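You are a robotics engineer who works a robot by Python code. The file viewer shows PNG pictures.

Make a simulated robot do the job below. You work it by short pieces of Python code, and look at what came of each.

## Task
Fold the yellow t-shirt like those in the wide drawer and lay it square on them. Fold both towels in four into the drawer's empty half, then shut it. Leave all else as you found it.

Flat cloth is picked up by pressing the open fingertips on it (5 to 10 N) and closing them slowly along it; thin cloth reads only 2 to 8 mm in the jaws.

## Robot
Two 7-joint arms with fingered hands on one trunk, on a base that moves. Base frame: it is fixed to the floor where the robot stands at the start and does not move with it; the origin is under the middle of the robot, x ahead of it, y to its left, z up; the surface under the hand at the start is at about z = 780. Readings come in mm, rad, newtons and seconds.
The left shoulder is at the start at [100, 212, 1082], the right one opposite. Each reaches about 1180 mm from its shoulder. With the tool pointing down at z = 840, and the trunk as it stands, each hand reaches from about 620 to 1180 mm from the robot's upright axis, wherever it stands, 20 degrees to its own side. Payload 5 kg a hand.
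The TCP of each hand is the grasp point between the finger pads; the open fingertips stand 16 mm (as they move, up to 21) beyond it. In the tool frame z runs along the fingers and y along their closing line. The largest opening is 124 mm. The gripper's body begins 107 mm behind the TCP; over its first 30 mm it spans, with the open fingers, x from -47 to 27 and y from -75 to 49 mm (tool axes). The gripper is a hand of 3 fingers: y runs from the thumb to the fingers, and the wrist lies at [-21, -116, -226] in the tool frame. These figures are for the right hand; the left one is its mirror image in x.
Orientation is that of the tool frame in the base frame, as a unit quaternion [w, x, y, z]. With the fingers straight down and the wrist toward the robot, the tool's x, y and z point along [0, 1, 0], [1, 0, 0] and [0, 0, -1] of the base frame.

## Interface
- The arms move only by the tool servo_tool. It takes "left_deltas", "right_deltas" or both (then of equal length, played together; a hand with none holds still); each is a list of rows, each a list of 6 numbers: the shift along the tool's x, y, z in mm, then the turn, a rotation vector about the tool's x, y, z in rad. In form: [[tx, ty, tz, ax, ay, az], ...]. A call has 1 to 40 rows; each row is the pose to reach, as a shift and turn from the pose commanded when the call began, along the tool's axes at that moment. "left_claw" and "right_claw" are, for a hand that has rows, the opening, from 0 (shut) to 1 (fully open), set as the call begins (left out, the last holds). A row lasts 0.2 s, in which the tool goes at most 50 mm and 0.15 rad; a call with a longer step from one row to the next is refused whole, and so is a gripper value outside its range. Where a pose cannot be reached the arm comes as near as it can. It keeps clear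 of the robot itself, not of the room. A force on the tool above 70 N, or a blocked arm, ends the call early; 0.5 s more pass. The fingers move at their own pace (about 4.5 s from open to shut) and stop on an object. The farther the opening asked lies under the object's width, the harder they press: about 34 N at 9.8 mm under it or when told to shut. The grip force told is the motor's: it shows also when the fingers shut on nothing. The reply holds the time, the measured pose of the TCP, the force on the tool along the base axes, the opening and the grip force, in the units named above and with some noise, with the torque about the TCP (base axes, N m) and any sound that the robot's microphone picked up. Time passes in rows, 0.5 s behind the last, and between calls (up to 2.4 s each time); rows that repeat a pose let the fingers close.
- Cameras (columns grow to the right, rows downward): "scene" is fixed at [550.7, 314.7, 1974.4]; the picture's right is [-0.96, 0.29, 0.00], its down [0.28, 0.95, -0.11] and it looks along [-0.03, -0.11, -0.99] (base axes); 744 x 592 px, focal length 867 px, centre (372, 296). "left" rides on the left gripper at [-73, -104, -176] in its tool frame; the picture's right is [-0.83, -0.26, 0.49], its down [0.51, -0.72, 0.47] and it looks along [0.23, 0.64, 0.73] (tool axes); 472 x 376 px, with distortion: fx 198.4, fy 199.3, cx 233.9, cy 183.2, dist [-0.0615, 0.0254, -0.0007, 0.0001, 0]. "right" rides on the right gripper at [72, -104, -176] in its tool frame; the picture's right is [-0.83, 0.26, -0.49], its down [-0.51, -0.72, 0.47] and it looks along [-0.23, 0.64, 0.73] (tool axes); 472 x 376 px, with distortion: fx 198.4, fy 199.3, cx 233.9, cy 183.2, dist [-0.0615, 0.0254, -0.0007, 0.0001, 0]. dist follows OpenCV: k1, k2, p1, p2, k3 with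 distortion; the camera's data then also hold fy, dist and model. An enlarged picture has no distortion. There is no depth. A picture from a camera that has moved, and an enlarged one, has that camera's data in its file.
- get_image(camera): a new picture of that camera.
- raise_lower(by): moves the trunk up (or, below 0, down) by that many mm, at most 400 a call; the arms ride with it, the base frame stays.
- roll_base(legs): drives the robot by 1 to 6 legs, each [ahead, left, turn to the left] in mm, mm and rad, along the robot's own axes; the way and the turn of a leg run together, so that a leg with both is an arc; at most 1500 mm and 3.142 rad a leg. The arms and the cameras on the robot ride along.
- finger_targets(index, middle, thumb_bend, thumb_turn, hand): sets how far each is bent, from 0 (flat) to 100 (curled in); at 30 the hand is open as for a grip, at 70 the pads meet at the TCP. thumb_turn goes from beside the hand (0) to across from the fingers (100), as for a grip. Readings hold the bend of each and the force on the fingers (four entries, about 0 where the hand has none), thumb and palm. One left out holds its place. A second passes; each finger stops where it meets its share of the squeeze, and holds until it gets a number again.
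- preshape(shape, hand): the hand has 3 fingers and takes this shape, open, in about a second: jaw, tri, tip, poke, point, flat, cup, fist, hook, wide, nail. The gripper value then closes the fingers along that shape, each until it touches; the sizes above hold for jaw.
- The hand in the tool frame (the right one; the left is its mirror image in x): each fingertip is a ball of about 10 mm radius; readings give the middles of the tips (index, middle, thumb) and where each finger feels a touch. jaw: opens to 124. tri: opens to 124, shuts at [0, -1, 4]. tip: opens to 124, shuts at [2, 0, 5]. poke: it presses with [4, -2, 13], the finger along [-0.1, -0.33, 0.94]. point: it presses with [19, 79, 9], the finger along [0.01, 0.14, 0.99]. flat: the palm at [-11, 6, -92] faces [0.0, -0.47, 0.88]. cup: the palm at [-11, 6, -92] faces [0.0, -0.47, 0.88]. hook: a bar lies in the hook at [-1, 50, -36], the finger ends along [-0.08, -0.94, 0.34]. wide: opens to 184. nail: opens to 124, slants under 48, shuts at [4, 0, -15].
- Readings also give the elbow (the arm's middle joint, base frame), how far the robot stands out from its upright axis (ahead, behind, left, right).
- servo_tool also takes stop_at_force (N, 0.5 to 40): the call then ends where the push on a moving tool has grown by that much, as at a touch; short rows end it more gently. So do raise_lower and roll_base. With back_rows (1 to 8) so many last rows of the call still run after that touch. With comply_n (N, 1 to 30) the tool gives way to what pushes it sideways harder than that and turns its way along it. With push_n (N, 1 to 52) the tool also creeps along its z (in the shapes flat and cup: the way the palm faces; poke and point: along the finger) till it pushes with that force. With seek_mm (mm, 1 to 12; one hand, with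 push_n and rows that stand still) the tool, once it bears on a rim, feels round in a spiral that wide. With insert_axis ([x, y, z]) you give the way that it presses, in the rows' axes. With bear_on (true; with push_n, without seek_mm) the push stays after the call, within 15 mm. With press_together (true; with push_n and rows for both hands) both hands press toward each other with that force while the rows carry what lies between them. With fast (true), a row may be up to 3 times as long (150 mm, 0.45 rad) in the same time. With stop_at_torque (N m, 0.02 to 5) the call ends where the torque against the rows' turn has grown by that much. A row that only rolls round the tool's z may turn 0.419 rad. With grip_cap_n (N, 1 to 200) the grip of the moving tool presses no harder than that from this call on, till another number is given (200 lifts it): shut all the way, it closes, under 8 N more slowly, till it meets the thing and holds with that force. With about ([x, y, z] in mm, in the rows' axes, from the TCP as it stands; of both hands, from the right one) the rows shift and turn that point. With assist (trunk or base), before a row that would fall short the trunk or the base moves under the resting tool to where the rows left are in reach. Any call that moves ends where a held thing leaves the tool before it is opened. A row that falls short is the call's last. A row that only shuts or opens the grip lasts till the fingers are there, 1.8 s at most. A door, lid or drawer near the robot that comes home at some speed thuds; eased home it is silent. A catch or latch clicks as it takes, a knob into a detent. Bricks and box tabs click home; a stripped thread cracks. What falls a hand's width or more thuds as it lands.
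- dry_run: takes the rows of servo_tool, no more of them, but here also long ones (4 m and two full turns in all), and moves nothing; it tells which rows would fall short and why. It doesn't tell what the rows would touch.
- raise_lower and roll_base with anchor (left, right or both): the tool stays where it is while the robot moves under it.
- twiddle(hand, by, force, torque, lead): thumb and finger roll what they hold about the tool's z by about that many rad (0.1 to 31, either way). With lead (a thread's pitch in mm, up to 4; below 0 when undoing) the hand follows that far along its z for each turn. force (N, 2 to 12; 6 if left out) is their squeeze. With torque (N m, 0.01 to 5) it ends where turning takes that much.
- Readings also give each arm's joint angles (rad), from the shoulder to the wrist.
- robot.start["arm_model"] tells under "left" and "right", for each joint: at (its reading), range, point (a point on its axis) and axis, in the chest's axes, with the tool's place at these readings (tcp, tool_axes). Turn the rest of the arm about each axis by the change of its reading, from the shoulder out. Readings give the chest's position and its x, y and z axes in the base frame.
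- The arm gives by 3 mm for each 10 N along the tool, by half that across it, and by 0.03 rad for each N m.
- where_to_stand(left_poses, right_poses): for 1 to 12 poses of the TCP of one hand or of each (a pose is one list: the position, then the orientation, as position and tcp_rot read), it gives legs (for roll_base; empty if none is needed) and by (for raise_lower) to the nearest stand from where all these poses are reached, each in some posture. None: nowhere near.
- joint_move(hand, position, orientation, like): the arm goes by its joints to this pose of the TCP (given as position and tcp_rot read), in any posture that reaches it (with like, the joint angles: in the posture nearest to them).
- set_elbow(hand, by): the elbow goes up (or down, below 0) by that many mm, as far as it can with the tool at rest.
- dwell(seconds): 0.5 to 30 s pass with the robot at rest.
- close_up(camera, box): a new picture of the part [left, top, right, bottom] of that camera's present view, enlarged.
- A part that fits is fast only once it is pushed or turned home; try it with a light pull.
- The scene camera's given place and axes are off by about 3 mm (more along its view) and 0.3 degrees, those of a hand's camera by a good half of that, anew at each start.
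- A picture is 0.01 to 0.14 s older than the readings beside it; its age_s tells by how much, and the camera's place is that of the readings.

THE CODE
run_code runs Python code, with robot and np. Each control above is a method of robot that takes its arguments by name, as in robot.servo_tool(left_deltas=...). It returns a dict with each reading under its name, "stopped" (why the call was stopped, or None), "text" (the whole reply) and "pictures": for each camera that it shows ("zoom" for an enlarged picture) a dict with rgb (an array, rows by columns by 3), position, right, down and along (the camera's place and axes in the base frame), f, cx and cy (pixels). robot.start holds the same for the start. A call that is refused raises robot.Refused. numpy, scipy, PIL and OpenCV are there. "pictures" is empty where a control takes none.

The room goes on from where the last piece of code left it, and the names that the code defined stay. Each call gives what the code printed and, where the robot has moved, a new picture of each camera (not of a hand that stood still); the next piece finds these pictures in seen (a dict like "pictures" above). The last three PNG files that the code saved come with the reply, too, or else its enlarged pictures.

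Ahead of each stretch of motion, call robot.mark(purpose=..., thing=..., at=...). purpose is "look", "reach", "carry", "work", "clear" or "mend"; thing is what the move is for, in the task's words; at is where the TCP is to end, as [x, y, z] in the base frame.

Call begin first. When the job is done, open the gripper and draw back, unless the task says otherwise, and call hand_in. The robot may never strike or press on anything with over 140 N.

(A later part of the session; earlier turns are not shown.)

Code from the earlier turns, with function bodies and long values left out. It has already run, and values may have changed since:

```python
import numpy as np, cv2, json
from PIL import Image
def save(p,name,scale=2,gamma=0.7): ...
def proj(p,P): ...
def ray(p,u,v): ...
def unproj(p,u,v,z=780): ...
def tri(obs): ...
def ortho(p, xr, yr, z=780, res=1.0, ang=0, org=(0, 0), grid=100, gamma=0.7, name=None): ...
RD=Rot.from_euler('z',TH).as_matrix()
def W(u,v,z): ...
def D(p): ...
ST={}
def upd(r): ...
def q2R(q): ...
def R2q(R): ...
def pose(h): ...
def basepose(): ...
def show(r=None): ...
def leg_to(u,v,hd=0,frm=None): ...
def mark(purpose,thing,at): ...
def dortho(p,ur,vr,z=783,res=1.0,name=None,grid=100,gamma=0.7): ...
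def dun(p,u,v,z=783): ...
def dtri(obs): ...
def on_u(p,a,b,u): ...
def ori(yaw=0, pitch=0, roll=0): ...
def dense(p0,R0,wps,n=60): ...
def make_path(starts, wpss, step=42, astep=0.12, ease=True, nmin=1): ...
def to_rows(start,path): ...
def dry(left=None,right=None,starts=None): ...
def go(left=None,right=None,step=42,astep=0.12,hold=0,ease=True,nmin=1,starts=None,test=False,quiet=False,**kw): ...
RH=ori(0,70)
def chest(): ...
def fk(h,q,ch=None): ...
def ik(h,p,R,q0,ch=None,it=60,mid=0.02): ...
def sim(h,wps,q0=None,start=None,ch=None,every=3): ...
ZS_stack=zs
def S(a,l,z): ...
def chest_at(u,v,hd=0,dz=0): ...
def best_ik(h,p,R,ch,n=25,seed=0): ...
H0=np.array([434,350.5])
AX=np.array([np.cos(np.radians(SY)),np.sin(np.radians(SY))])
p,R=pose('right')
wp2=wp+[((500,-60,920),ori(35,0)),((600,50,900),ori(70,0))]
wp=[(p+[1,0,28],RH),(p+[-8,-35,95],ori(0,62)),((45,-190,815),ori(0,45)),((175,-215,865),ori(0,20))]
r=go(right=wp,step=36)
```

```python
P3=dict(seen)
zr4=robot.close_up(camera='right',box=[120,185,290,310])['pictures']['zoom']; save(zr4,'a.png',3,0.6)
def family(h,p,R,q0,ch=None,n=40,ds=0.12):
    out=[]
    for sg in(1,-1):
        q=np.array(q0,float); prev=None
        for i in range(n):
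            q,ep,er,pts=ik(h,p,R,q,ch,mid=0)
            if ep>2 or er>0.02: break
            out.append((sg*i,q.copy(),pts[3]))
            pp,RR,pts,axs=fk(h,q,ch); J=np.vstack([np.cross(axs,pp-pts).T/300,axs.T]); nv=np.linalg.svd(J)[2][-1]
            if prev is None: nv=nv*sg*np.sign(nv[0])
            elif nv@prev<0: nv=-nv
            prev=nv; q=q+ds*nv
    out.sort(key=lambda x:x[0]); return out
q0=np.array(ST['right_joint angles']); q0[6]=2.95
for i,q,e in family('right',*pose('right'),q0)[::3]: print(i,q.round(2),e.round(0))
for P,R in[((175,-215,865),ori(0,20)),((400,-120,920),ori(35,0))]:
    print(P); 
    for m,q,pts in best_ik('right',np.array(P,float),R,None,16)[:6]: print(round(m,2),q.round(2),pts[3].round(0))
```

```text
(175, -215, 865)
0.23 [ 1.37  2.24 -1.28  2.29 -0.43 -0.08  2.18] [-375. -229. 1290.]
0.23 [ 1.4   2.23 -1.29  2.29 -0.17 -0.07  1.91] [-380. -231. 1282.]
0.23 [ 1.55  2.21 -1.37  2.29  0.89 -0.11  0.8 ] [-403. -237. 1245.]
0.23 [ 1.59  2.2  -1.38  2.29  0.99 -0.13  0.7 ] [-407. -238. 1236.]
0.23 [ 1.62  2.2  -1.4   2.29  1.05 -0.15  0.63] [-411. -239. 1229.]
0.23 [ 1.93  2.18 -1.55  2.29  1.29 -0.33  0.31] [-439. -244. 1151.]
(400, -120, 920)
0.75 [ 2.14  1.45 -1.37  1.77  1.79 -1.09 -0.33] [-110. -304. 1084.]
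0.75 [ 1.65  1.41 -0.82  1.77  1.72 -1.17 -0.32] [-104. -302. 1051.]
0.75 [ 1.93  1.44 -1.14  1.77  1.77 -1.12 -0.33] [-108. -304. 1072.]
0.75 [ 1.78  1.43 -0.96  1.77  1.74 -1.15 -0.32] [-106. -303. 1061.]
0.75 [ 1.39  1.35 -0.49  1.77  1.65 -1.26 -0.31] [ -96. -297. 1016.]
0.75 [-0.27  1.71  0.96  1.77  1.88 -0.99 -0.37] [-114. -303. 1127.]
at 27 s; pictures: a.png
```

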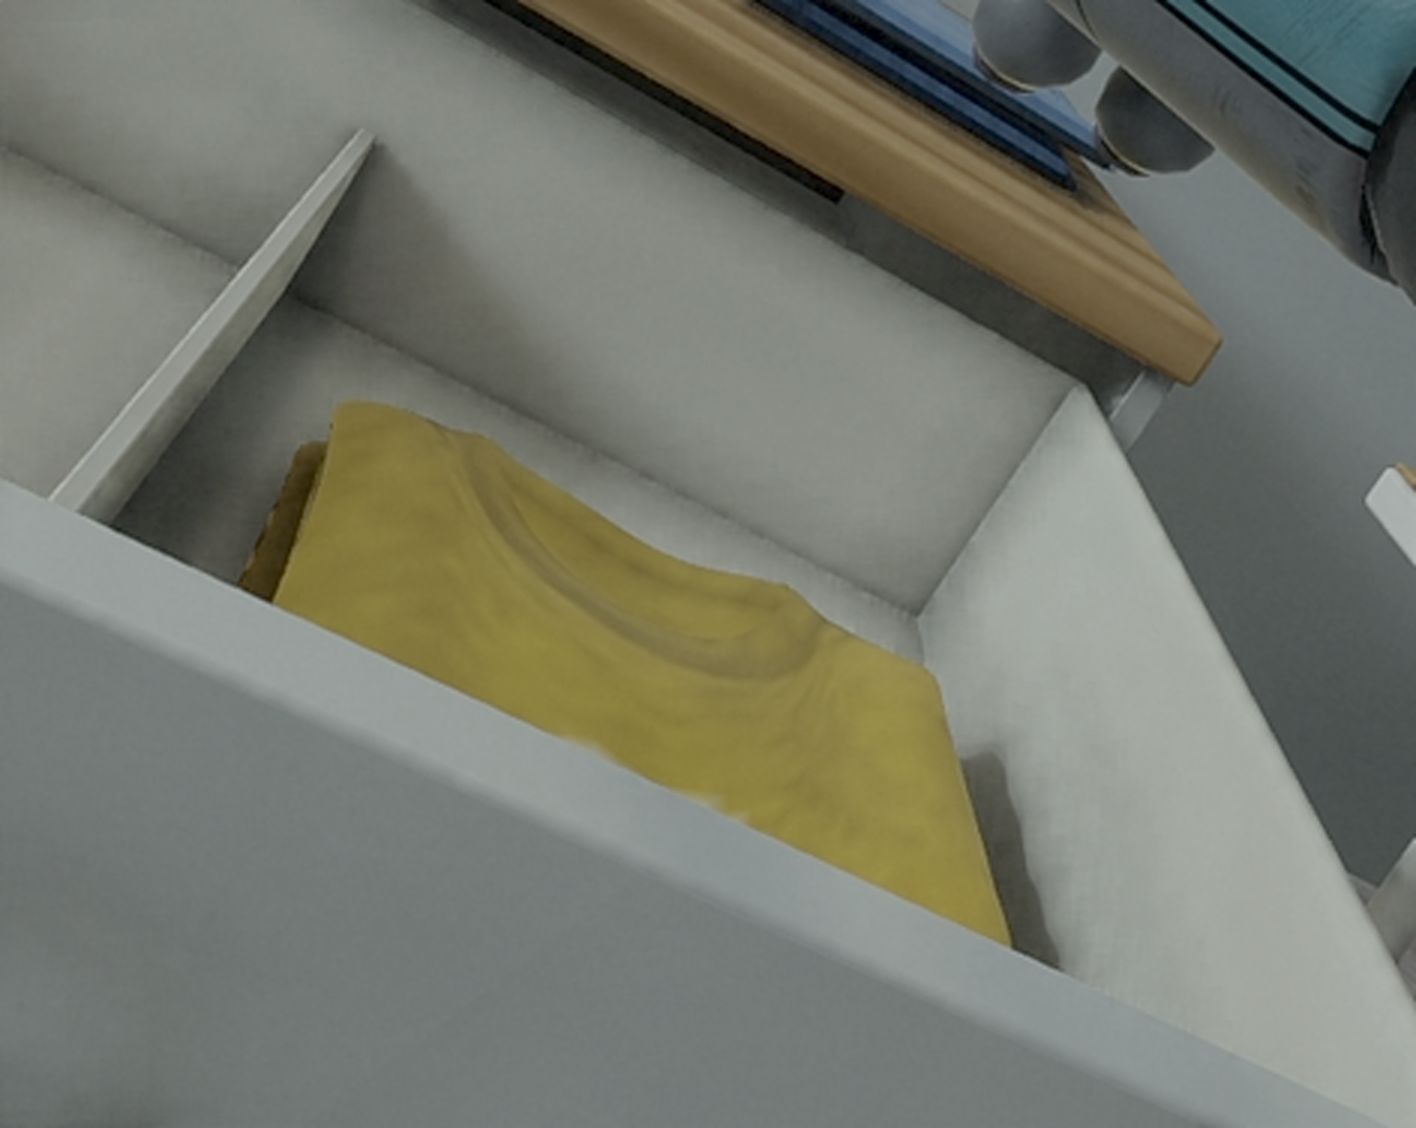

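```python
print('collar R',dtri([(ZS_stack,158/2,295/2),(zr4,787/3,587/3)]))
print('collar L',dtri([(ZS_stack,381/2,636/2),(zr4,487/3,438/3)]))
print('shoulder L',dtri([(ZS_stack,575/2,712/2),(zr4,337/3,405/3)]))
print('shoulder R',dtri([(ZS_stack,157/2,88/2),(zr4,935/3,675/3)]))
def on_v(p,a,b,v):
    d=D(ray(p,a,b)); o=D(p['position']); return (o+d*(v-o[1])/d[1]).round(0)
for z in(625,630,635): print(z,dun(zr4,918/3,617/3,z).round(0),dun(zr4,288/3,293/3,z).round(0),dun(ZS_stack,1385/2,465/2,z).round(0),dun(ZS_stack,30/2,78/2,z).round(0))
print(on_u(zr4,1078/3,385/3,440),on_u(zr4,365/3,135/3,440))
HANDPTS=np.array([[0,0,15],[0,90,15],[0,-80,15],[72,-104,-176],[-21,-116,-226]])
def jsim(h,q1,q0=None,n=10):
    q0=np.array(q0 if q0 is not None else ST[h+'_joint angles'])
    for t in np.linspace(0,1,n+1):
        p,R,pts,_=fk(h,q0+(q1-q0)*t); hp=p+(HANDPTS*[1 if h=='right' else -1,1,1])@R.T
        print('%.1f'%t,p.round(0),'z',R[:,2].round(2),'minz',hp[:,2].min().round(0),'elb',pts[3].round(0),'wr',pts[5].round(0))
tp=np.array([540,20,900.]); tR=ori(65)
q1,ep,er,pts=ik('right',tp,tR,[1.8,1.1,-1.2,1.5,1.8,-1.1,-0.6]); print(q1.round(2),ep,er)
jsim('right',q1)
```

```text
collar R (array([ 311.6, -278.8,  653.8]), [array([-0.6, -1.1]), array([-0.7, -0.2])])
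collar L (array([ 307.4, -173.3,  654.9]), [array([-1.6, -2.6]), array([-1.8, -0.4])])
shoulder L (array([ 275.9, -130.6,  659.5]), [array([-1.8, -2.3]), array([-1.9, -0.5])])
shoulder R (array([ 286.2, -324.2,  662.2]), [array([-0.7, -2.2]), array([-1.3, -0.3])])
625 [ 398. -359.  625.] [ 399. -101.  625.] [ 51. -90. 625.] [ 305. -356.  625.]
630 [ 387. -354.  630.] [ 388. -102.  630.] [ 53. -89. 630.] [ 306. -354.  630.]
635 [ 376. -350.  635.] [ 377. -102.  635.] [ 55. -88. 635.] [ 307. -352.  635.]
[ 440. -379.  722.] [440. -94. 673.]
[ 1.98  0.96 -1.12  1.37  1.84 -1.34 -0.78] 0.009031710010527933 3.4097273651077e-05
0.0 [  52. -193.  818.] z [ 0.68  0.01 -0.73] minz 752.0 elb [-259. -234. 1340.] wr [-187. -217.  903.]
0.1 [ 108. -292.  798.] z [ 0.69 -0.36 -0.63] minz 730.0 elb [-269. -264. 1282.] wr [-132. -235.  862.]
0.2 [ 147. -375.  778.] z [ 0.53 -0.64 -0.55] minz 713.0 elb [-267. -287. 1224.] wr [ -65. -245.  831.]
0.3 [ 176. -433.  751.] z [ 0.27 -0.8  -0.53] minz 695.0 elb [-250. -303. 1167.] wr [  12. -248.  813.]
0.4 [ 204. -455.  719.] z [-0.   -0.83 -0.56] minz 676.0 elb [-221. -311. 1115.] wr [  94. -244.  811.]
0.5 [ 241. -439.  689.] z [-0.22 -0.75 -0.63] minz 665.0 elb [-181. -312. 1071.] wr [ 179. -234.  825.]
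0.6 [ 291. -388.  671.] z [-0.36 -0.62 -0.7 ] minz 650.0 elb [-133. -306. 1037.] wr [ 262. -216.  857.]
0.7 [ 355. -308.  678.] z [-0.4  -0.5  -0.77] minz 634.0 elb [ -78. -292. 1015.] wr [ 340. -193.  905.]
0.8 [ 424. -208.  717.] z [-0.35 -0.38 -0.86] minz 664.0 elb [ -19. -271. 1007.] wr [ 409. -165.  967.]
0.9 [490. -96. 791.] z [-0.2  -0.23 -0.95] minz 749.0 elb [  39. -243. 1012.] wr [ 466. -132. 1042.]
1.0 [540.  20. 900.] z [ 0.  0. -1.] minz 885.0 elb [  93. -209. 1030.] wr [ 510.  -94. 1126.]
at 27 s; pictures: none, as the robot has not moved
```

```python
import copy
AM=copy.deepcopy(robot.start['arm_model'])
for h in AM: AM[h]['range']=[[a-0.03,b+0.03] for a,b in AM[h]['range']]
p,R=pose('right')
P=np.array([175,-215,865.]);R=ori(-8,25)
q=sim('right',[((110,-200,835),ori(-8,38)),(P,R)],every=1)
for i,qq,e in family('right',P,R,q,n=70)[::5]: print(i,qq.round(2),e.round(0))
go(right=[((110,-200,835),ori(-8,38)),(P,R)],test=True)
```

```text
0 [  70. -195.  823.] q [ 0.85  2.24 -1.57  2.37 -1.48 -1.17  2.99] err 0 0.00 elb [-260. -229. 1347.] wr [-166. -208.  915.]
1 [ 104. -199.  833.] q [ 0.87  2.27 -1.46  2.42 -1.28 -1.04  2.93] err 0 0.00 elb [-266. -222. 1357.] wr [-128. -192.  937.]
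2 [ 134. -204.  845.] q [ 0.88  2.31 -1.33  2.41 -1.14 -0.85  2.92] err 0 0.00 elb [-268. -209. 1373.] wr [ -87. -195.  969.]
3 [ 163. -211.  858.] q [ 0.96  2.33 -1.22  2.38 -0.99 -0.6   2.87] err 0 0.00 elb [-288. -204. 1375.] wr [ -45. -204. 1005.]
4 [ 175. -215.  865.] q [ 1.04  2.31 -1.19  2.36 -0.87 -0.45  2.76] err 0 0.00 elb [-309. -208. 1362.] wr [ -26. -208. 1020.]
-69 [ 0.78  2.39 -1.11  2.36 -1.01 -0.62  3.  ] [-236. -183. 1410.]
-64 [ 0.78  2.39 -1.11  2.36 -1.01 -0.62  3.  ] [-236. -183. 1410.]
-59 [ 0.78  2.39 -1.11  2.36 -1.01 -0.62  3.  ] [-236. -183. 1410.]
-54 [ 0.78  2.39 -1.11  2.36 -1.01 -0.62  3.  ] [-236. -183. 1410.]
-49 [ 0.78  2.39 -1.11  2.36 -1.01 -0.62  3.  ] [-236. -183. 1410.]
-44 [ 0.78  2.39 -1.11  2.36 -1.01 -0.62  3.  ] [-236. -183. 1410.]
-39 [ 0.78  2.39 -1.11  2.36 -1.01 -0.62  3.  ] [-236. -183. 1410.]
-34 [ 0.78  2.39 -1.11  2.36 -1.01 -0.62  3.  ] [-236. -183. 1410.]
-29 [ 0.78  2.39 -1.11  2.36 -1.01 -0.62  3.  ] [-236. -183. 1410.]
-24 [ 0.78  2.39 -1.11  2.36 -1.01 -0.62  3.  ] [-236. -183. 1410.]
-19 [ 0.78  2.39 -1.11  2.36 -1.01 -0.62  3.  ] [-236. -183. 1410.]
-14 [ 0.78  2.39 -1.11  2.36 -1.01 -0.62  3.  ] [-236. -183. 1410.]
-9 [ 0.78  2.39 -1.11  2.36 -1.01 -0.62  3.  ] [-236. -183. 1410.]
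-4 [ 0.78  2.39 -1.11  2.36 -1.01 -0.62  3.  ] [-236. -183. 1410.]
0 [ 1.04  2.31 -1.19  2.36 -0.87 -0.45  2.76] [-309. -208. 1362.]
5 [ 1.31  2.25 -1.3   2.36 -0.56 -0.32  2.36] [-367. -226. 1303.]
10 [ 1.5   2.22 -1.39  2.36 -0.2  -0.27  1.94] [-400. -233. 1257.]
15 [ 1.68  2.21 -1.48  2.36  0.18 -0.27  1.51] [-424. -237. 1215.]
20 [ 1.88  2.21 -1.58  2.36  0.54 -0.32  1.09] [-445. -238. 1164.]
25 [ 2.17  2.22 -1.72  2.36  0.84 -0.44  0.71] [-464. -234. 1087.]
30 [ 2.55  2.28 -1.9   2.36  1.02 -0.65  0.4 ] [-467. -217.  975.]
35 [ 2.97  2.4  -2.04  2.36  1.08 -0.94  0.17] [-431. -178.  842.]
40 [ 2.97  2.4  -2.04  2.36  1.08 -0.94  0.17] [-431. -178.  842.]
45 [ 2.97  2.4  -2.04  2.36  1.08 -0.94  0.17] [-431. -178.  842.]
50 [ 2.97  2.4  -2.04  2.36  1.08 -0.94  0.17] [-431. -178.  842.]
55 [ 2.97  2.4  -2.04  2.36  1.08 -0.94  0.17] [-431. -178.  842.]
60 [ 2.97  2.4  -2.04  2.36  1.08 -0.94  0.17] [-431. -178.  842.]
65 [ 2.97  2.4  -2.04  2.36  1.08 -0.94  0.17] [-431. -178.  842.]
5 rows: every row is in reach
right fingertips at the last pose, as now bent (base frame): [[248.0, -156.0, 900.0], [258.0, -180.0, 895.0], [246.0, -105.0, 935.0]]
at 27 s; pictures: scene
```

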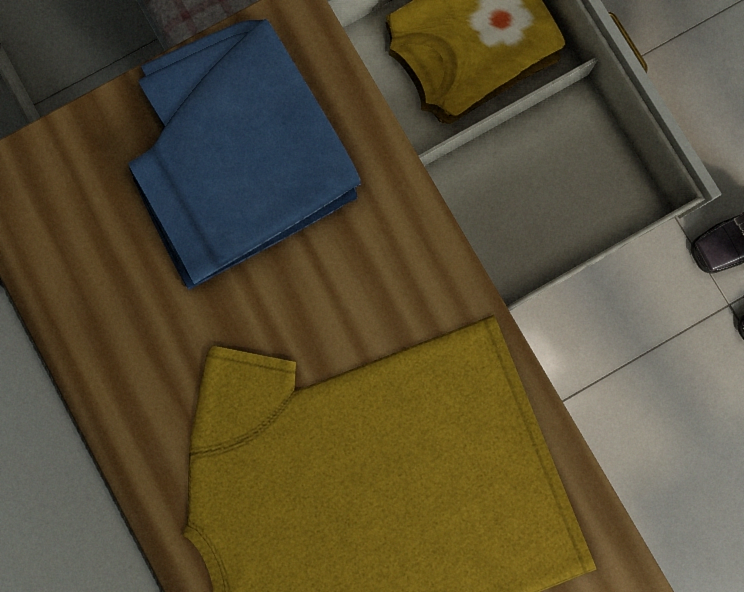

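```python
mark('reach','yellow t-shirt',S(350,-235,800))
r=go(right=[((110,-200,835),ori(-8,38)),((230,-200,872),ori(-10,25))],step=36)
P4={'right':robot.get_image(camera='right')['pictures']['right']}
r=upd(robot.set_elbow(hand='right',by=-260)); show(r)
```

```text
stopped: None | sound: []
left p [204.8 867.8 899.1] z [ 0.  0. -1.] y [ 1. -0.  0.] F [-0.2 -0.1  0. ] open 123.8 grip 0.0 elb [-253. 1019.  874.] q [ 0.25  1.05  0.84  2.37  1.21 -1.58  0.37]
right p [ 230.4 -199.4  871.9] z [ 0.42 -0.08 -0.91] y [ 0.89 -0.16  0.42] F [-0.1  0.1  0.5] open 40.0 grip 0.1 elb [-260. -219. 1361.] q [ 0.91  2.26 -0.99  2.35 -0.55 -0.5   2.56]
base [-2.98048e+02  3.77051e+02 -8.00000e-03] chest [-214.  379. 1095.] trunk [-272.0, 292.0] t 28.7
["right joints allow a turn about the tool's z of: [2.094, -6.283]"]
stopped: None | sound: []
left p [204.6 867.5 899.3] z [ 0.  0. -1.] y [ 1. -0.  0.] F [-0.  -0.1 -0.1] open 123.8 grip 0.1 elb [-254. 1018.  874.] q [ 0.25  1.05  0.84  2.37  1.21 -1.58  0.37]
right p [ 231.1 -199.9  870.9] z [ 0.42 -0.07 -0.91] y [ 0.89 -0.16  0.42] F [ 0.1 -0.2  0.3] open 40.0 grip 0.1 elb [-399. -269. 1100.] q [ 2.1   2.07 -1.66  2.34  0.64 -0.54  0.99]
base [-2.98048e+02  3.77051e+02 -8.00000e-03] chest [-215.  378. 1095.] trunk [-272.0, 292.0] t 32.1
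at 32 s; pictures: scene, right
```

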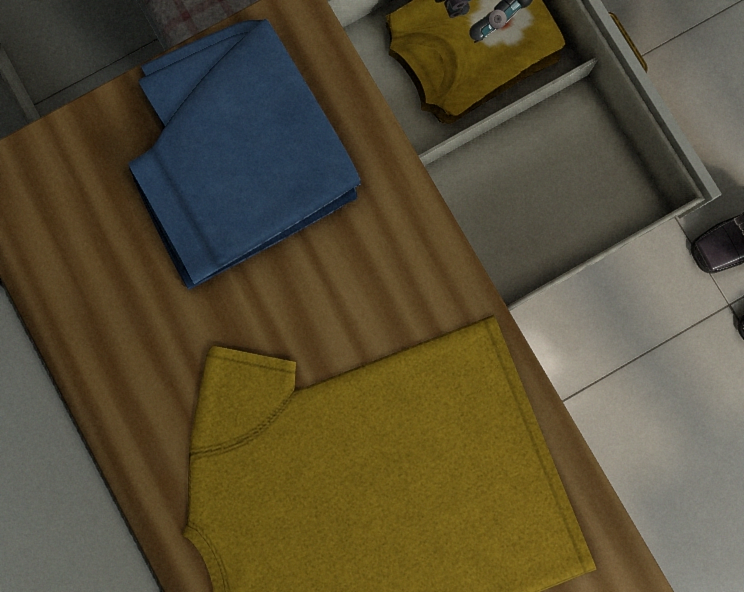

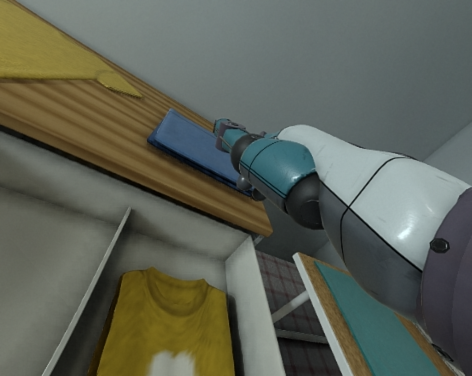

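```python
ZR_stack=robot.close_up(camera='right',box=[70,230,270,376])['pictures']['zoom']
dortho(ZR_stack,(100,420),(-400,-60),z=657,res=0.4,name='a.png',grid=50,gamma=0.6)
r=upd(robot.preshape(shape='jaw',hand='right'))
r=upd(robot.roll_base(legs=[leg_to(-150,345,0)])); show(r)
GR=S(352,-228,830); GL=S(27,-147,830)
wr=[((520,-120,900),ori(20,8)),((690,30,880),ori(65,0)),(GR,ori(75))]
wl=[((420,640,920),ori(-25)),((440,330,890),ori(-85)),(GL,ori(-99))]
sim('right',wr); sim('left',wl); go(left=wl,right=wr,test=True)
```

```text
stopped: None | sound: []
left p [348.9 839.7 898.7] z [ 0.  0. -1.] y [1.   0.01 0.  ] F [ 0.1 -0.  -0.2] open 123.8 grip 0.0 elb [-111.  987.  874.] q [ 0.25  1.05  0.84  2.37  1.2  -1.58  0.37]
right p [ 382.8 -227.4  870.7] z [ 0.41 -0.07 -0.91] y [ 0.89 -0.15  0.42] F [ 0.1 -0.   0.3] open 117.7 grip 0.1 elb [-247. -301. 1101.] q [ 2.1   2.07 -1.66  2.34  0.64 -0.54  1.  ]
base [-1.52292e+02  3.47365e+02 -3.00000e-03] chest [ -67.  348. 1095.] trunk [-272.0, 292.0] t 34.9
0 [ 398. -216.  876.] q [ 2.01  2.02 -1.56  2.32  0.74 -0.52  0.93] err 0 0.00 elb [-223. -310. 1118.] wr [ 202. -214. 1038.]
3 [ 480. -153.  897.] q [ 1.73  1.77 -1.14  2.14  1.35 -0.65  0.34] err 0 0.00 elb [ -97. -340. 1124.] wr [ 323. -202. 1091.]
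6 [558. -87. 899.] q [ 1.73  1.45 -1.    1.92  1.6  -0.93 -0.08] err 0 0.00 elb [  36. -335. 1061.] wr [ 446. -174. 1111.]
9 [631. -20. 892.] q [ 1.79  1.15 -0.96  1.68  1.69 -1.17 -0.43] err 0 0.00 elb [ 162. -288. 1012.] wr [ 563. -128. 1112.]
12 [709.  45. 869.] q [ 1.87  0.85 -0.98  1.34  1.73 -1.38 -0.79] err 0 0.00 elb [ 277. -202.  990.] wr [ 687.  -71. 1094.]
14 [746.  70. 830.] q [ 1.87  0.72 -0.99  1.16  1.72 -1.41 -0.97] err 0 0.00 elb [ 315. -156.  976.] wr [ 737.  -47. 1056.]
0 [358. 820. 902.] q [ 0.25  1.1   0.8   2.38  1.23 -1.54  0.4 ] err 0 0.00 elb [-101.  997.  893.] wr [ 243.  845. 1127.]
3 [404. 709. 917.] q [ 0.34  1.45  0.52  2.39  1.34 -1.24  0.51] err 0 0.00 elb [ -33. 1037. 1037.] wr [ 298.  762. 1142.]
6 [425. 597. 919.] q [ 0.2   1.92  0.47  2.37  1.5  -0.76  0.51] err 0 0.00 elb [  52. 1004. 1231.] wr [ 339.  678. 1145.]
9 [434. 496. 913.] q [-0.03  2.16  0.66  2.31  1.7  -0.57  0.24] err 0 0.00 elb [ 147.  946. 1288.] wr [ 381.  601. 1139.]
12 [439. 395. 901.] q [-0.29  2.33  0.91  2.21  1.92 -0.55 -0.12] err 0 0.00 elb [ 242.  886. 1278.] wr [ 425.  512. 1126.]
15 [440. 288. 877.] q [-0.51  2.54  1.12  2.06  2.03 -0.62 -0.37] err 0 0.00 elb [ 331.  805. 1239.] wr [ 460.  404. 1102.]
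16 [439. 252. 859.] q [-0.68  2.57  1.28  2.01  1.91 -0.72 -0.34] err 8 0.01 elb [ 358.  791. 1179.] wr [ 470.  373. 1085.]
17 [438. 217. 839.] q [-0.88  2.57  1.47  1.96  1.78 -0.86 -0.33] err 39 0.07 elb [ 370.  790. 1102.] wr [ 487.  365. 1065.]
18 [438. 201. 830.] q [-0.96  2.57  1.53  1.94  1.74 -0.91 -0.34] err 59 0.10 elb [ 370.  790. 1074.] wr [ 496.  366. 1055.]
19 rows: every row is in reach
left fingertips at the last pose, as now bent (base frame): [[377.0, 223.0, 826.0], [402.0, 224.0, 825.0], [376.0, 366.0, 828.0]]
right fingertips at the last pose, as now bent (base frame): [[705.0, 306.0, 827.0], [729.0, 307.0, 827.0], [708.0, 163.0, 829.0]]
at 36 s; pictures: scene, right, left, a.png
```

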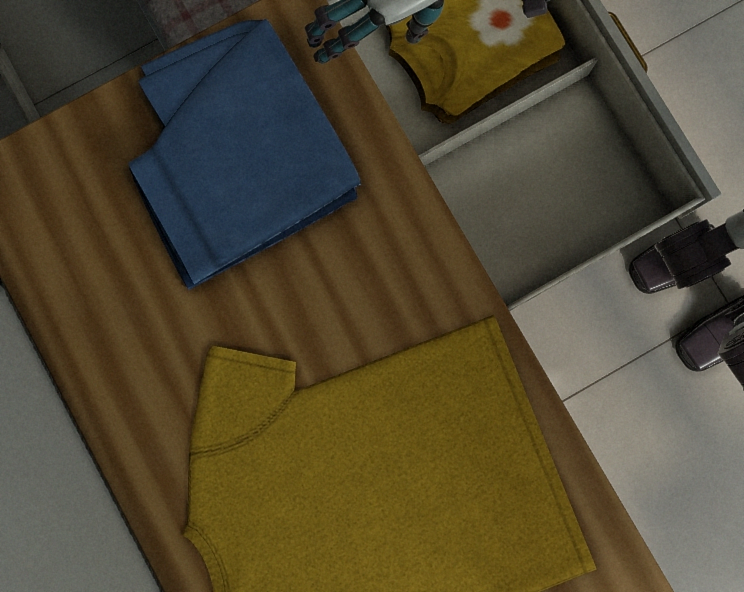

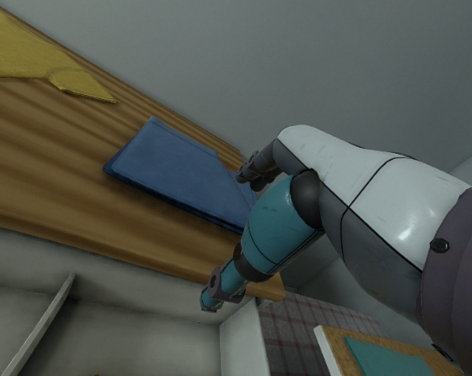

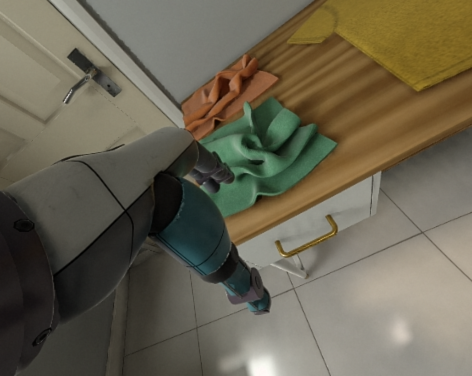

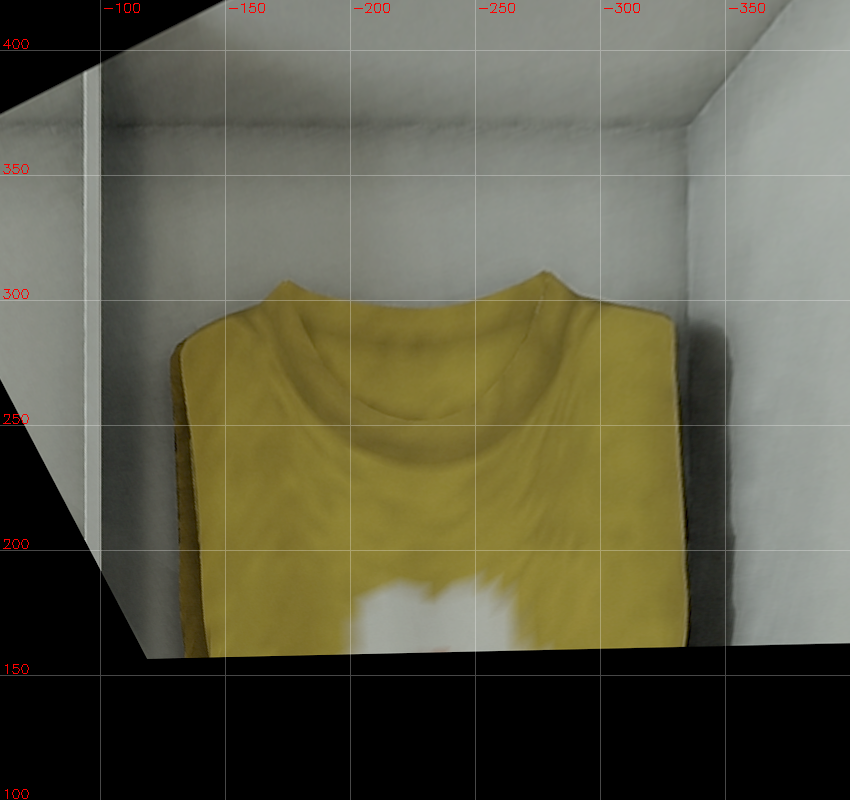

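```python
P5=dict(seen)
tp=S(27,-147,850); q1,ep,er,pts=ik('left',tp,ori(-99),[1.7,0.6,-1.0,1.95,1.6,-1.1,-0.5]); print(q1.round(2),ep,er)
jsim('left',q1)
wl=[((520,660,900),ori(-20)),((520,380,880),ori(-75)),(GL,ori(-99))]
sim('left',wl)
```

```text
[ 1.84  0.41 -1.17  1.93  1.53 -1.3  -0.31] 0.0024637383294303897 1.8982850475138667e-05
0.0 [349. 840. 899.] z [ 0.  0. -1.] minz 884.0 elb [-110.  987.  874.] wr [ 233.  860. 1124.]
0.1 [376. 797. 868.] z [-0.01 -0.1  -0.99] minz 853.0 elb [-79. 970. 836.] wr [ 266.  855. 1090.]
0.2 [405. 741. 846.] z [-0.03 -0.19 -0.98] minz 829.0 elb [-37. 949. 804.] wr [ 305.  834. 1060.]
0.3 [435. 674. 834.] z [-0.05 -0.26 -0.96] minz 814.0 elb [ 12. 926. 780.] wr [ 349.  799. 1038.]
0.4 [460. 599. 833.] z [-0.07 -0.3  -0.95] minz 809.0 elb [ 67. 901. 768.] wr [ 392.  748. 1027.]
0.5 [476. 519. 839.] z [-0.09 -0.32 -0.94] minz 811.0 elb [126. 874. 766.] wr [ 432.  685. 1025.]
0.6 [483. 438. 849.] z [-0.11 -0.31 -0.94] minz 819.0 elb [185. 845. 778.] wr [ 463.  613. 1033.]
0.7 [479. 362. 859.] z [-0.12 -0.27 -0.96] minz 828.0 elb [242. 815. 801.] wr [ 482.  535. 1046.]
0.8 [467. 295. 865.] z [-0.1  -0.2  -0.97] minz 836.0 elb [294. 783. 836.] wr [ 490.  455. 1061.]
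0.9 [452. 240. 862.] z [-0.06 -0.11 -0.99] minz 838.0 elb [340. 752. 881.] wr [ 487.  380. 1071.]
1.0 [438. 201. 850.] z [ 0. -0. -1.] minz 835.0 elb [377. 720. 935.] wr [ 477.  312. 1075.]
0 [368. 827. 899.] q [ 0.25  1.11  0.78  2.35  1.21 -1.53  0.4 ] err 0 0.00 elb [-98. 999. 897.] wr [ 252.  850. 1124.]
3 [468. 750. 900.] q [ 0.36  1.61  0.36  2.23  1.31 -1.05  0.58] err 0 0.00 elb [ -11. 1037. 1103.] wr [ 357.  791. 1125.]
6 [520. 645. 900.] q [ 0.08  2.04  0.45  2.16  1.46 -0.65  0.6 ] err 0 0.00 elb [  98.  979. 1264.] wr [ 422.  710. 1125.]
9 [520. 543. 896.] q [-0.11  2.18  0.64  2.13  1.7  -0.55  0.24] err 0 0.00 elb [ 167.  940. 1279.] wr [ 451.  638. 1121.]
12 [520. 436. 886.] q [-0.34  2.32  0.89  2.05  1.93 -0.57 -0.14] err 0 0.00 elb [ 248.  891. 1258.] wr [ 489.  550. 1112.]
15 [507. 322. 869.] q [-0.54  2.5   1.1   1.95  2.04 -0.64 -0.4 ] err 0 0.00 elb [ 327.  820. 1223.] wr [ 514.  439. 1094.]
17 [469. 250. 847.] q [-0.75  2.57  1.32  1.94  1.89 -0.76 -0.37] err 13 0.02 elb [ 363.  791. 1155.] wr [ 499.  377. 1073.]
18 [447. 216. 835.] q [-0.9   2.57  1.48  1.94  1.78 -0.87 -0.34] err 41 0.07 elb [ 370.  790. 1095.] wr [ 496.  367. 1061.]
19 [438. 201. 830.] q [-0.96  2.57  1.54  1.94  1.74 -0.92 -0.34] err 59 0.10 elb [ 370.  790. 1073.] wr [ 496.  366. 1055.]
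at 36 s; pictures: none, as the robot has not moved
```

```python
tp=S(30,-130,895); q1,ep,er,pts=ik('left',tp,ori(-99),[1.9,0.55,-1.25,1.95,1.6,-1.2,-0.4]); print(q1.round(2))
mark('reach','yellow t-shirt hem corner',S(27,-147,800))
r=upd(robot.joint_move(hand='left',position=W(*tp).tolist(),orientation=R2q(RD@ori(-99)),like=q1.tolist())); show(r)
mark('reach','yellow t-shirt right sleeve',S(352,-228,800))
GR=S(352,-228,830); GL=S(27,-147,830)
wr=[((520,-120,900),ori(20,8)),((690,30,880),ori(65,0)),(GR,ori(75))]
pl,_=pose('left')
wl=[(pl+(GL-pl)*0.3,ori(-99)),(pl+(GL-pl)*0.7,ori(-99)),(GL,ori(-99))]
r=go(left=wl,right=wr,left_claw=40/124,right_claw=40/124,hold=1)
print(ST['left_fingertips'],ST['right_fingertips'])
```

```text
[ 1.97  0.46 -1.22  1.93  1.65 -1.26 -0.31]
stopped: None | sound: []
left p [444.1 217.2 895. ] z [-0. -0. -1.] y [-0.15 -0.99  0.  ] F [0.4 0.2 0.3] open 123.8 grip 0.1 elb [382. 738. 982.] q [ 1.95  0.45 -1.19  1.93  1.63 -1.28 -0.31]
right p [ 382.6 -227.   871.4] z [ 0.42 -0.07 -0.91] y [ 0.89 -0.15  0.42] F [0.  0.2 0.3] open 117.7 grip 0.1 elb [-246. -301. 1101.] q [ 2.1   2.07 -1.65  2.34  0.64 -0.54  0.99]
base [-1.51999e+02  3.47298e+02 -3.00000e-03] chest [ -67.  348. 1095.] trunk [-272.0, 292.0] t 42.3
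stopped: None | sound: []
left p [436.7 201.  829.9] z [ 0.    0.01 -1.  ] y [-0.15 -0.99 -0.01] F [-0.1  0.2  0.2] open 40.6 grip 0.0 elb [377. 730. 950.] q [ 1.88  0.44 -1.25  1.93  1.54 -1.22 -0.31]
right p [746.1  69.6 829.3] z [-0. -0. -1.] y [ 0.26  0.97 -0.  ] F [0.1 0.1 0.3] open 40.3 grip 0.0 elb [ 314. -167. 1009.] q [ 1.96  0.75 -1.19  1.16  1.86 -1.32 -0.99]
base [-1.51999e+02  3.47298e+02 -3.00000e-03] chest [ -67.  348. 1096.] trunk [-272.0, 292.0] t 46.1
["left joints allow a turn about the tool's z of: [2.967, -2.967]", "right joints allow a turn about the tool's z of: [4.014, -1.222]"]
[[-8.2, 30.1, 5.3], [15.3, 30.3, 5.2], [-0.2, -31.1, 2.8]] [[8.6, 29.1, 5.2], [-14.5, 29.6, 4.8], [-0.3, -30.9, 2.9]]
at 46 s; pictures: scene, right, left
```

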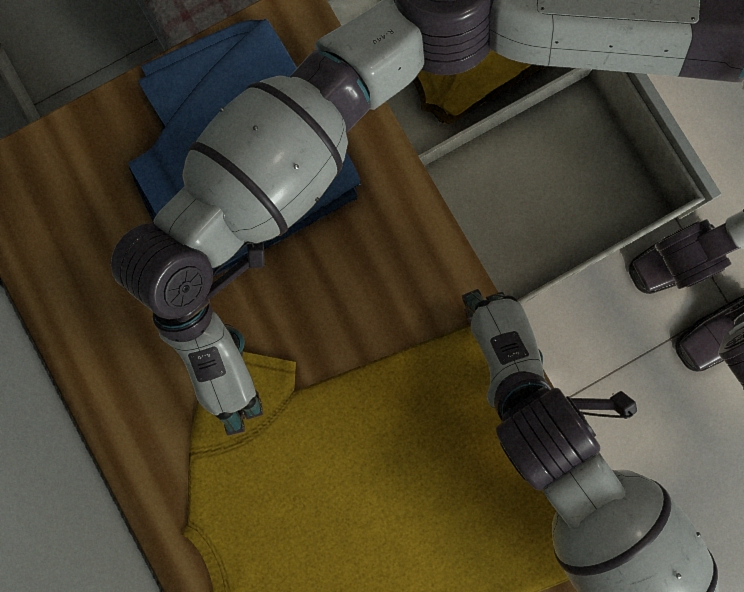

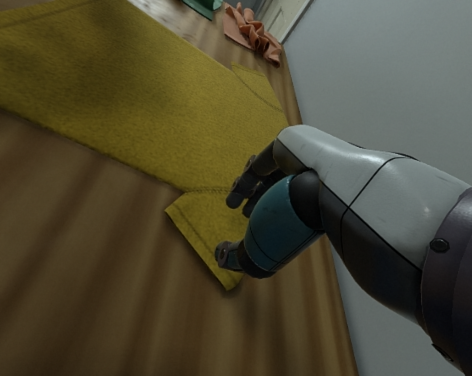

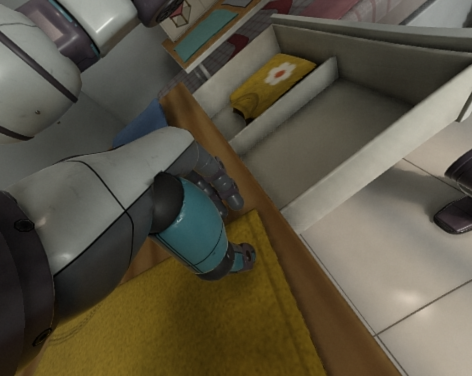

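```python
def tips(h,p=None,R=None):
    p0,R0=pose(h); p=p0 if p is None else p; R=R0 if R is None else R
    return p+np.array(ST[h+'_fingertips'])@R.T
def view(cam,ur,vr,z=784,res=0.4,pts=(),lines=(),pic=None,gamma=0.6,grid=50):
    p=pic if pic is not None else zoom_on(cam,ur,vr,z)
    im=dortho(p,ur,vr,z=z,res=res,grid=grid,gamma=gamma).copy()
    f=lambda P:(int(round((vr[1]-P[1])/res)),int(round((ur[1]-P[0])/res)))
    for P in pts: cv2.circle(im,f(P),int(10/res),(255,0,0),1)
    for A,B in lines: cv2.line(im,f(A),f(B),(0,255,255),1)
    return im
def zoom_on(cam,ur,vr,z=784):
    p=robot.get_image(camera=cam)['pictures'][cam]
    g=np.array([W(u,v,z) for u in np.linspace(*ur,5) for v in np.linspace(*vr,5)]); uv=proj(p,g); uv=uv[~np.isnan(uv).any(1)]
    Hh,Ww=p['rgb'].shape[:2]
    lo=np.clip(uv.min(0),0,[Ww-20,Hh-20]);hi=np.clip(uv.max(0),lo+20,[Ww,Hh])
    if (hi-lo)[0]>Ww*0.8 or (hi-lo)[1]>Hh*0.8: return p
    return robot.close_up(camera=cam,box=[int(lo[0]),int(lo[1]),int(hi[0]),int(hi[1])])['pictures']['zoom']
def put(name,*ims):
    Hh=max(i.shape[0] for i in ims); Image.fromarray(np.hstack([np.pad(i,((0,Hh-i.shape[0]),(0,6),(0,0))) for i in ims])).save(name)
put('a.png',view('right',(640,860),(-20,200),pts=tips('right')),view('left',(360,580),(100,320),pts=tips('left')))
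```

```text
at 46 s; pictures: a.png
```

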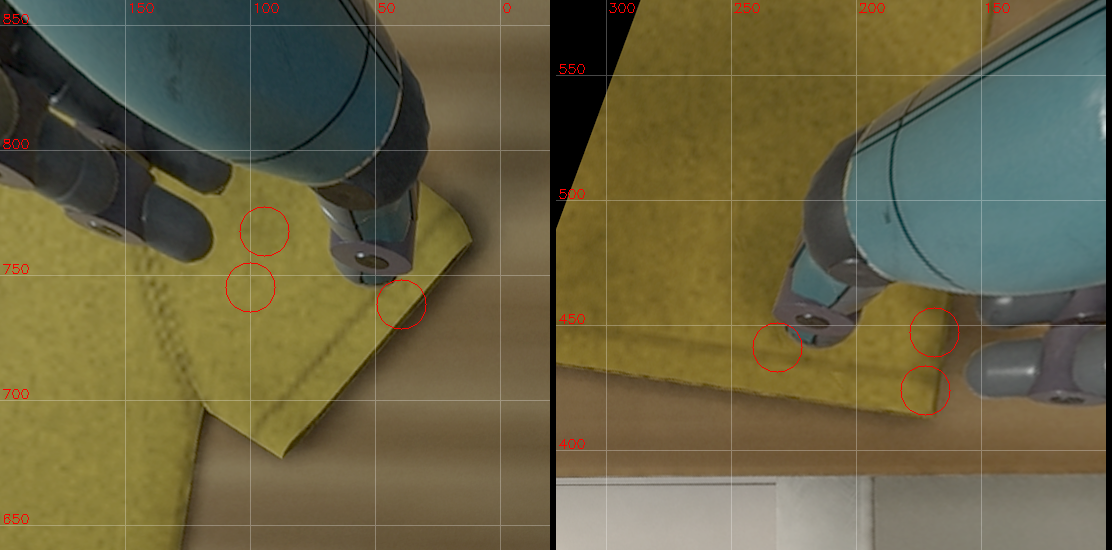

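```python
GR=S(352,-226,803); GL=S(29,-143,803)
r=go(left=[(GL,ori(-99,2.3))],right=[(GR,ori(75,2.3))],step=14,quiet=True)
Z=[[0,0,0,0,0,0]]
r=upd(robot.servo_tool(left_deltas=Z*5,right_deltas=Z*5,push_n=7)); show(r); print(ST['left_fingertips'],ST['right_fingertips'],ST['left_finger forces'],ST['right_finger forces'])
```

```text
stopped: None | sound: []
left p [439.7 205.4 798.8] z [-0.   -0.04 -1.  ] y [-0.16 -0.99  0.04] F [0.1 0.1 8.7] open 39.6 grip 0.1 elb [364. 740. 925.] q [ 1.81  0.46 -1.26  1.92  1.52 -1.17 -0.38]
right p [746.1  72.3 795. ] z [ 0.01  0.03 -1.  ] y [0.26 0.97 0.03] F [ 0.1 -0.   7.2] open 40.6 grip 0.0 elb [ 308. -168.  992.] q [ 1.92  0.76 -1.2   1.15  1.88 -1.26 -1.03]
base [-1.51999e+02  3.47298e+02 -3.00000e-03] chest [ -68.  348. 1096.] trunk [-272.0, 292.0] t 48.6
[[-8.2, 30.1, 5.3], [15.3, 30.3, 5.2], [0.4, -30.4, 4.2]] [[8.6, 29.1, 5.2], [-15.7, 28.4, 5.5], [-0.3, -30.9, 2.9]] [0.1, 0.1, 0.1, 0.1, 0.1, 0.0] [0.0, 0.0, 0.0, 0.0, 0.0, 0.0]
at 49 s; pictures: scene, right, left
```

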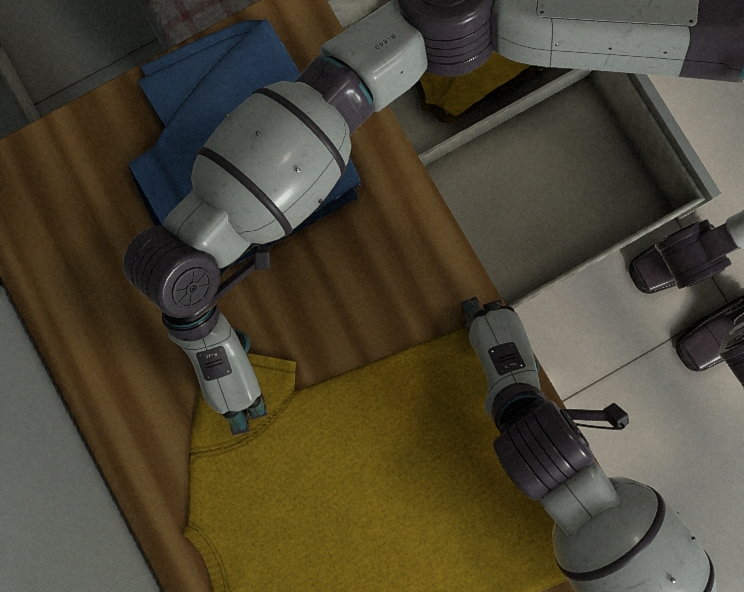

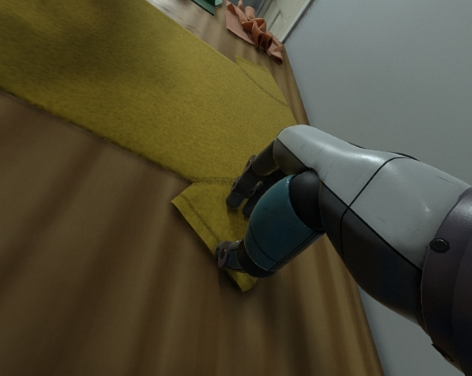

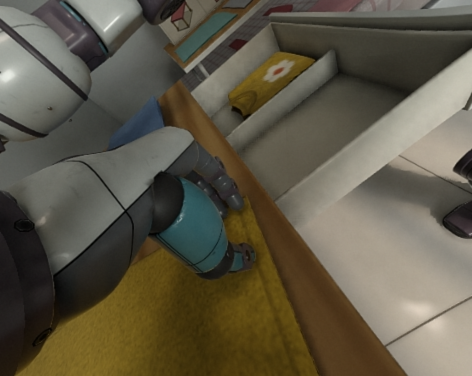

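```python
r=upd(robot.servo_tool(left_deltas=Z*9,right_deltas=Z*9,push_n=7,left_claw=0,right_claw=0)); show(r); print(ST['left_fingertips'],ST['right_fingertips'],ST['left_finger forces'],ST['right_finger forces'])
def hz(h,name=None,box=(160,150,320,310),sc_=1.6):
    z=robot.close_up(camera=h,box=list(box))['pictures']['zoom']['rgb']
    im=cv2.resize((255*(z/255.)**0.55).astype(np.uint8),None,fx=sc_,fy=sc_,interpolation=cv2.INTER_CUBIC)
    return im
put('a.png',hz('left'),hz('right'))
```

```text
stopped: None | sound: []
left p [440.5 205.  798.2] z [-0.   -0.04 -1.  ] y [-0.16 -0.99  0.04] F [1.6 0.2 7.1] open 0.0 grip 34.8 elb [364. 741. 923.] q [ 1.81  0.46 -1.25  1.92  1.52 -1.17 -0.38]
right p [746.   72.4 794.6] z [ 0.01  0.03 -1.  ] y [0.26 0.97 0.03] F [ 0.6 -0.6  8.2] open 0.0 grip 33.6 elb [ 308. -168.  991.] q [ 1.92  0.76 -1.19  1.15  1.88 -1.26 -1.03]
base [-1.51999e+02  3.47298e+02 -3.00000e-03] chest [ -68.  348. 1096.] trunk [-272.0, 292.0] t 52.4
[[-8.5, 6.0, 6.1], [14.2, 2.5, 2.0], [0.1, -11.5, 4.1]] [[8.2, 4.4, 5.2], [-15.1, 4.5, 3.7], [-0.1, -9.0, 3.7]] [0.0, 0.0, 0.0, 0.0, 0.0, 0.0] [0.0, 0.1, 0.0, 0.0, 0.0, 0.0]
at 52 s; pictures: scene, right, left, a.png
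```

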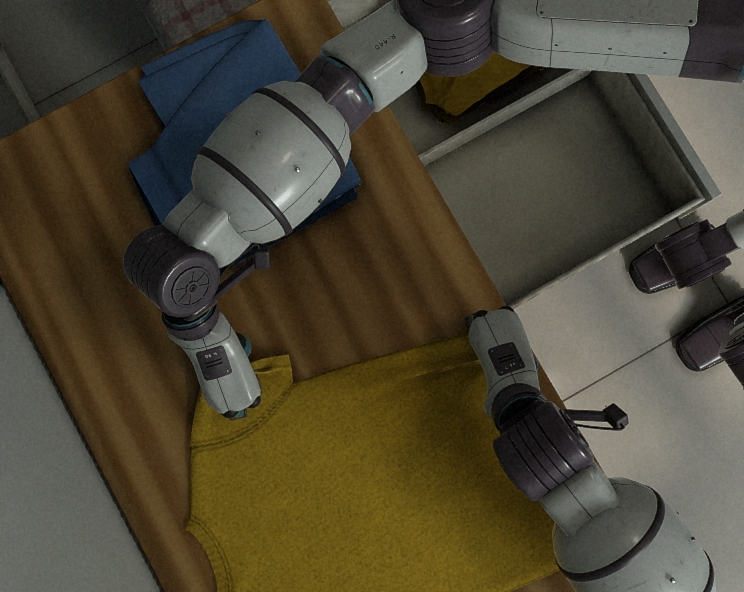

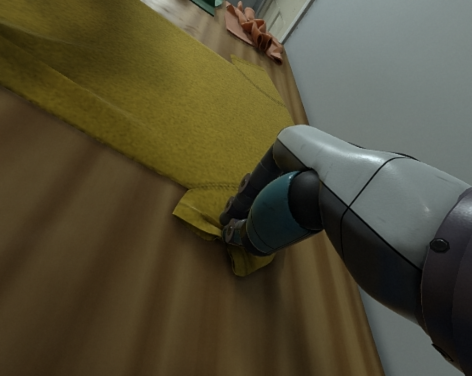

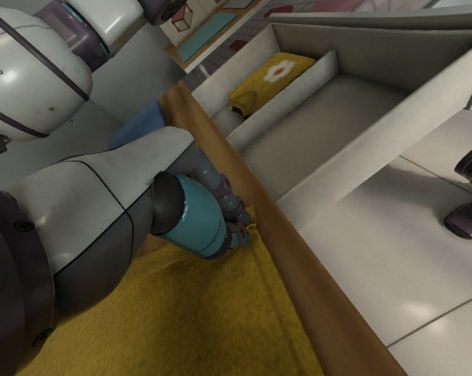

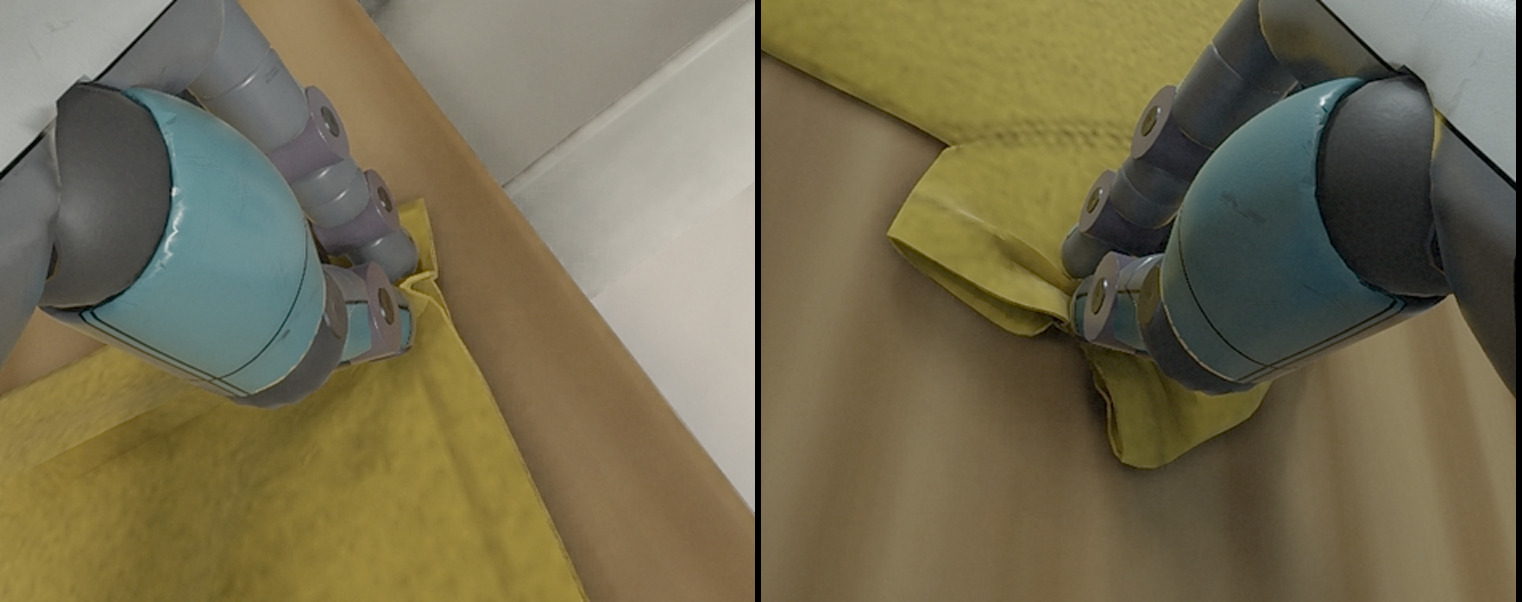

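```python
def outline(H0=None,AX=None):
    pts=[(0,-182),(291,-182),(277,-218),(378,-279),(454,-153),(499,-53),(483,0),(499,53),(454,153),(378,279),(277,218),(291,182),(0,182),(0,-182)]
    LX=np.array([-AX[1],AX[0]])
    P=[H0+a*AX+l*LX for a,l in pts]; return list(zip(P[:-1],P[1:]))
put('a.png',view('scene',(380,980),(-20,640),res=0.6,lines=outline(H0,AX)))
put('b.png',view('right',(380,980),(-20,640),res=0.6,lines=outline(H0,AX)))
```

```text
at 52 s; pictures: a.png, b.png
```

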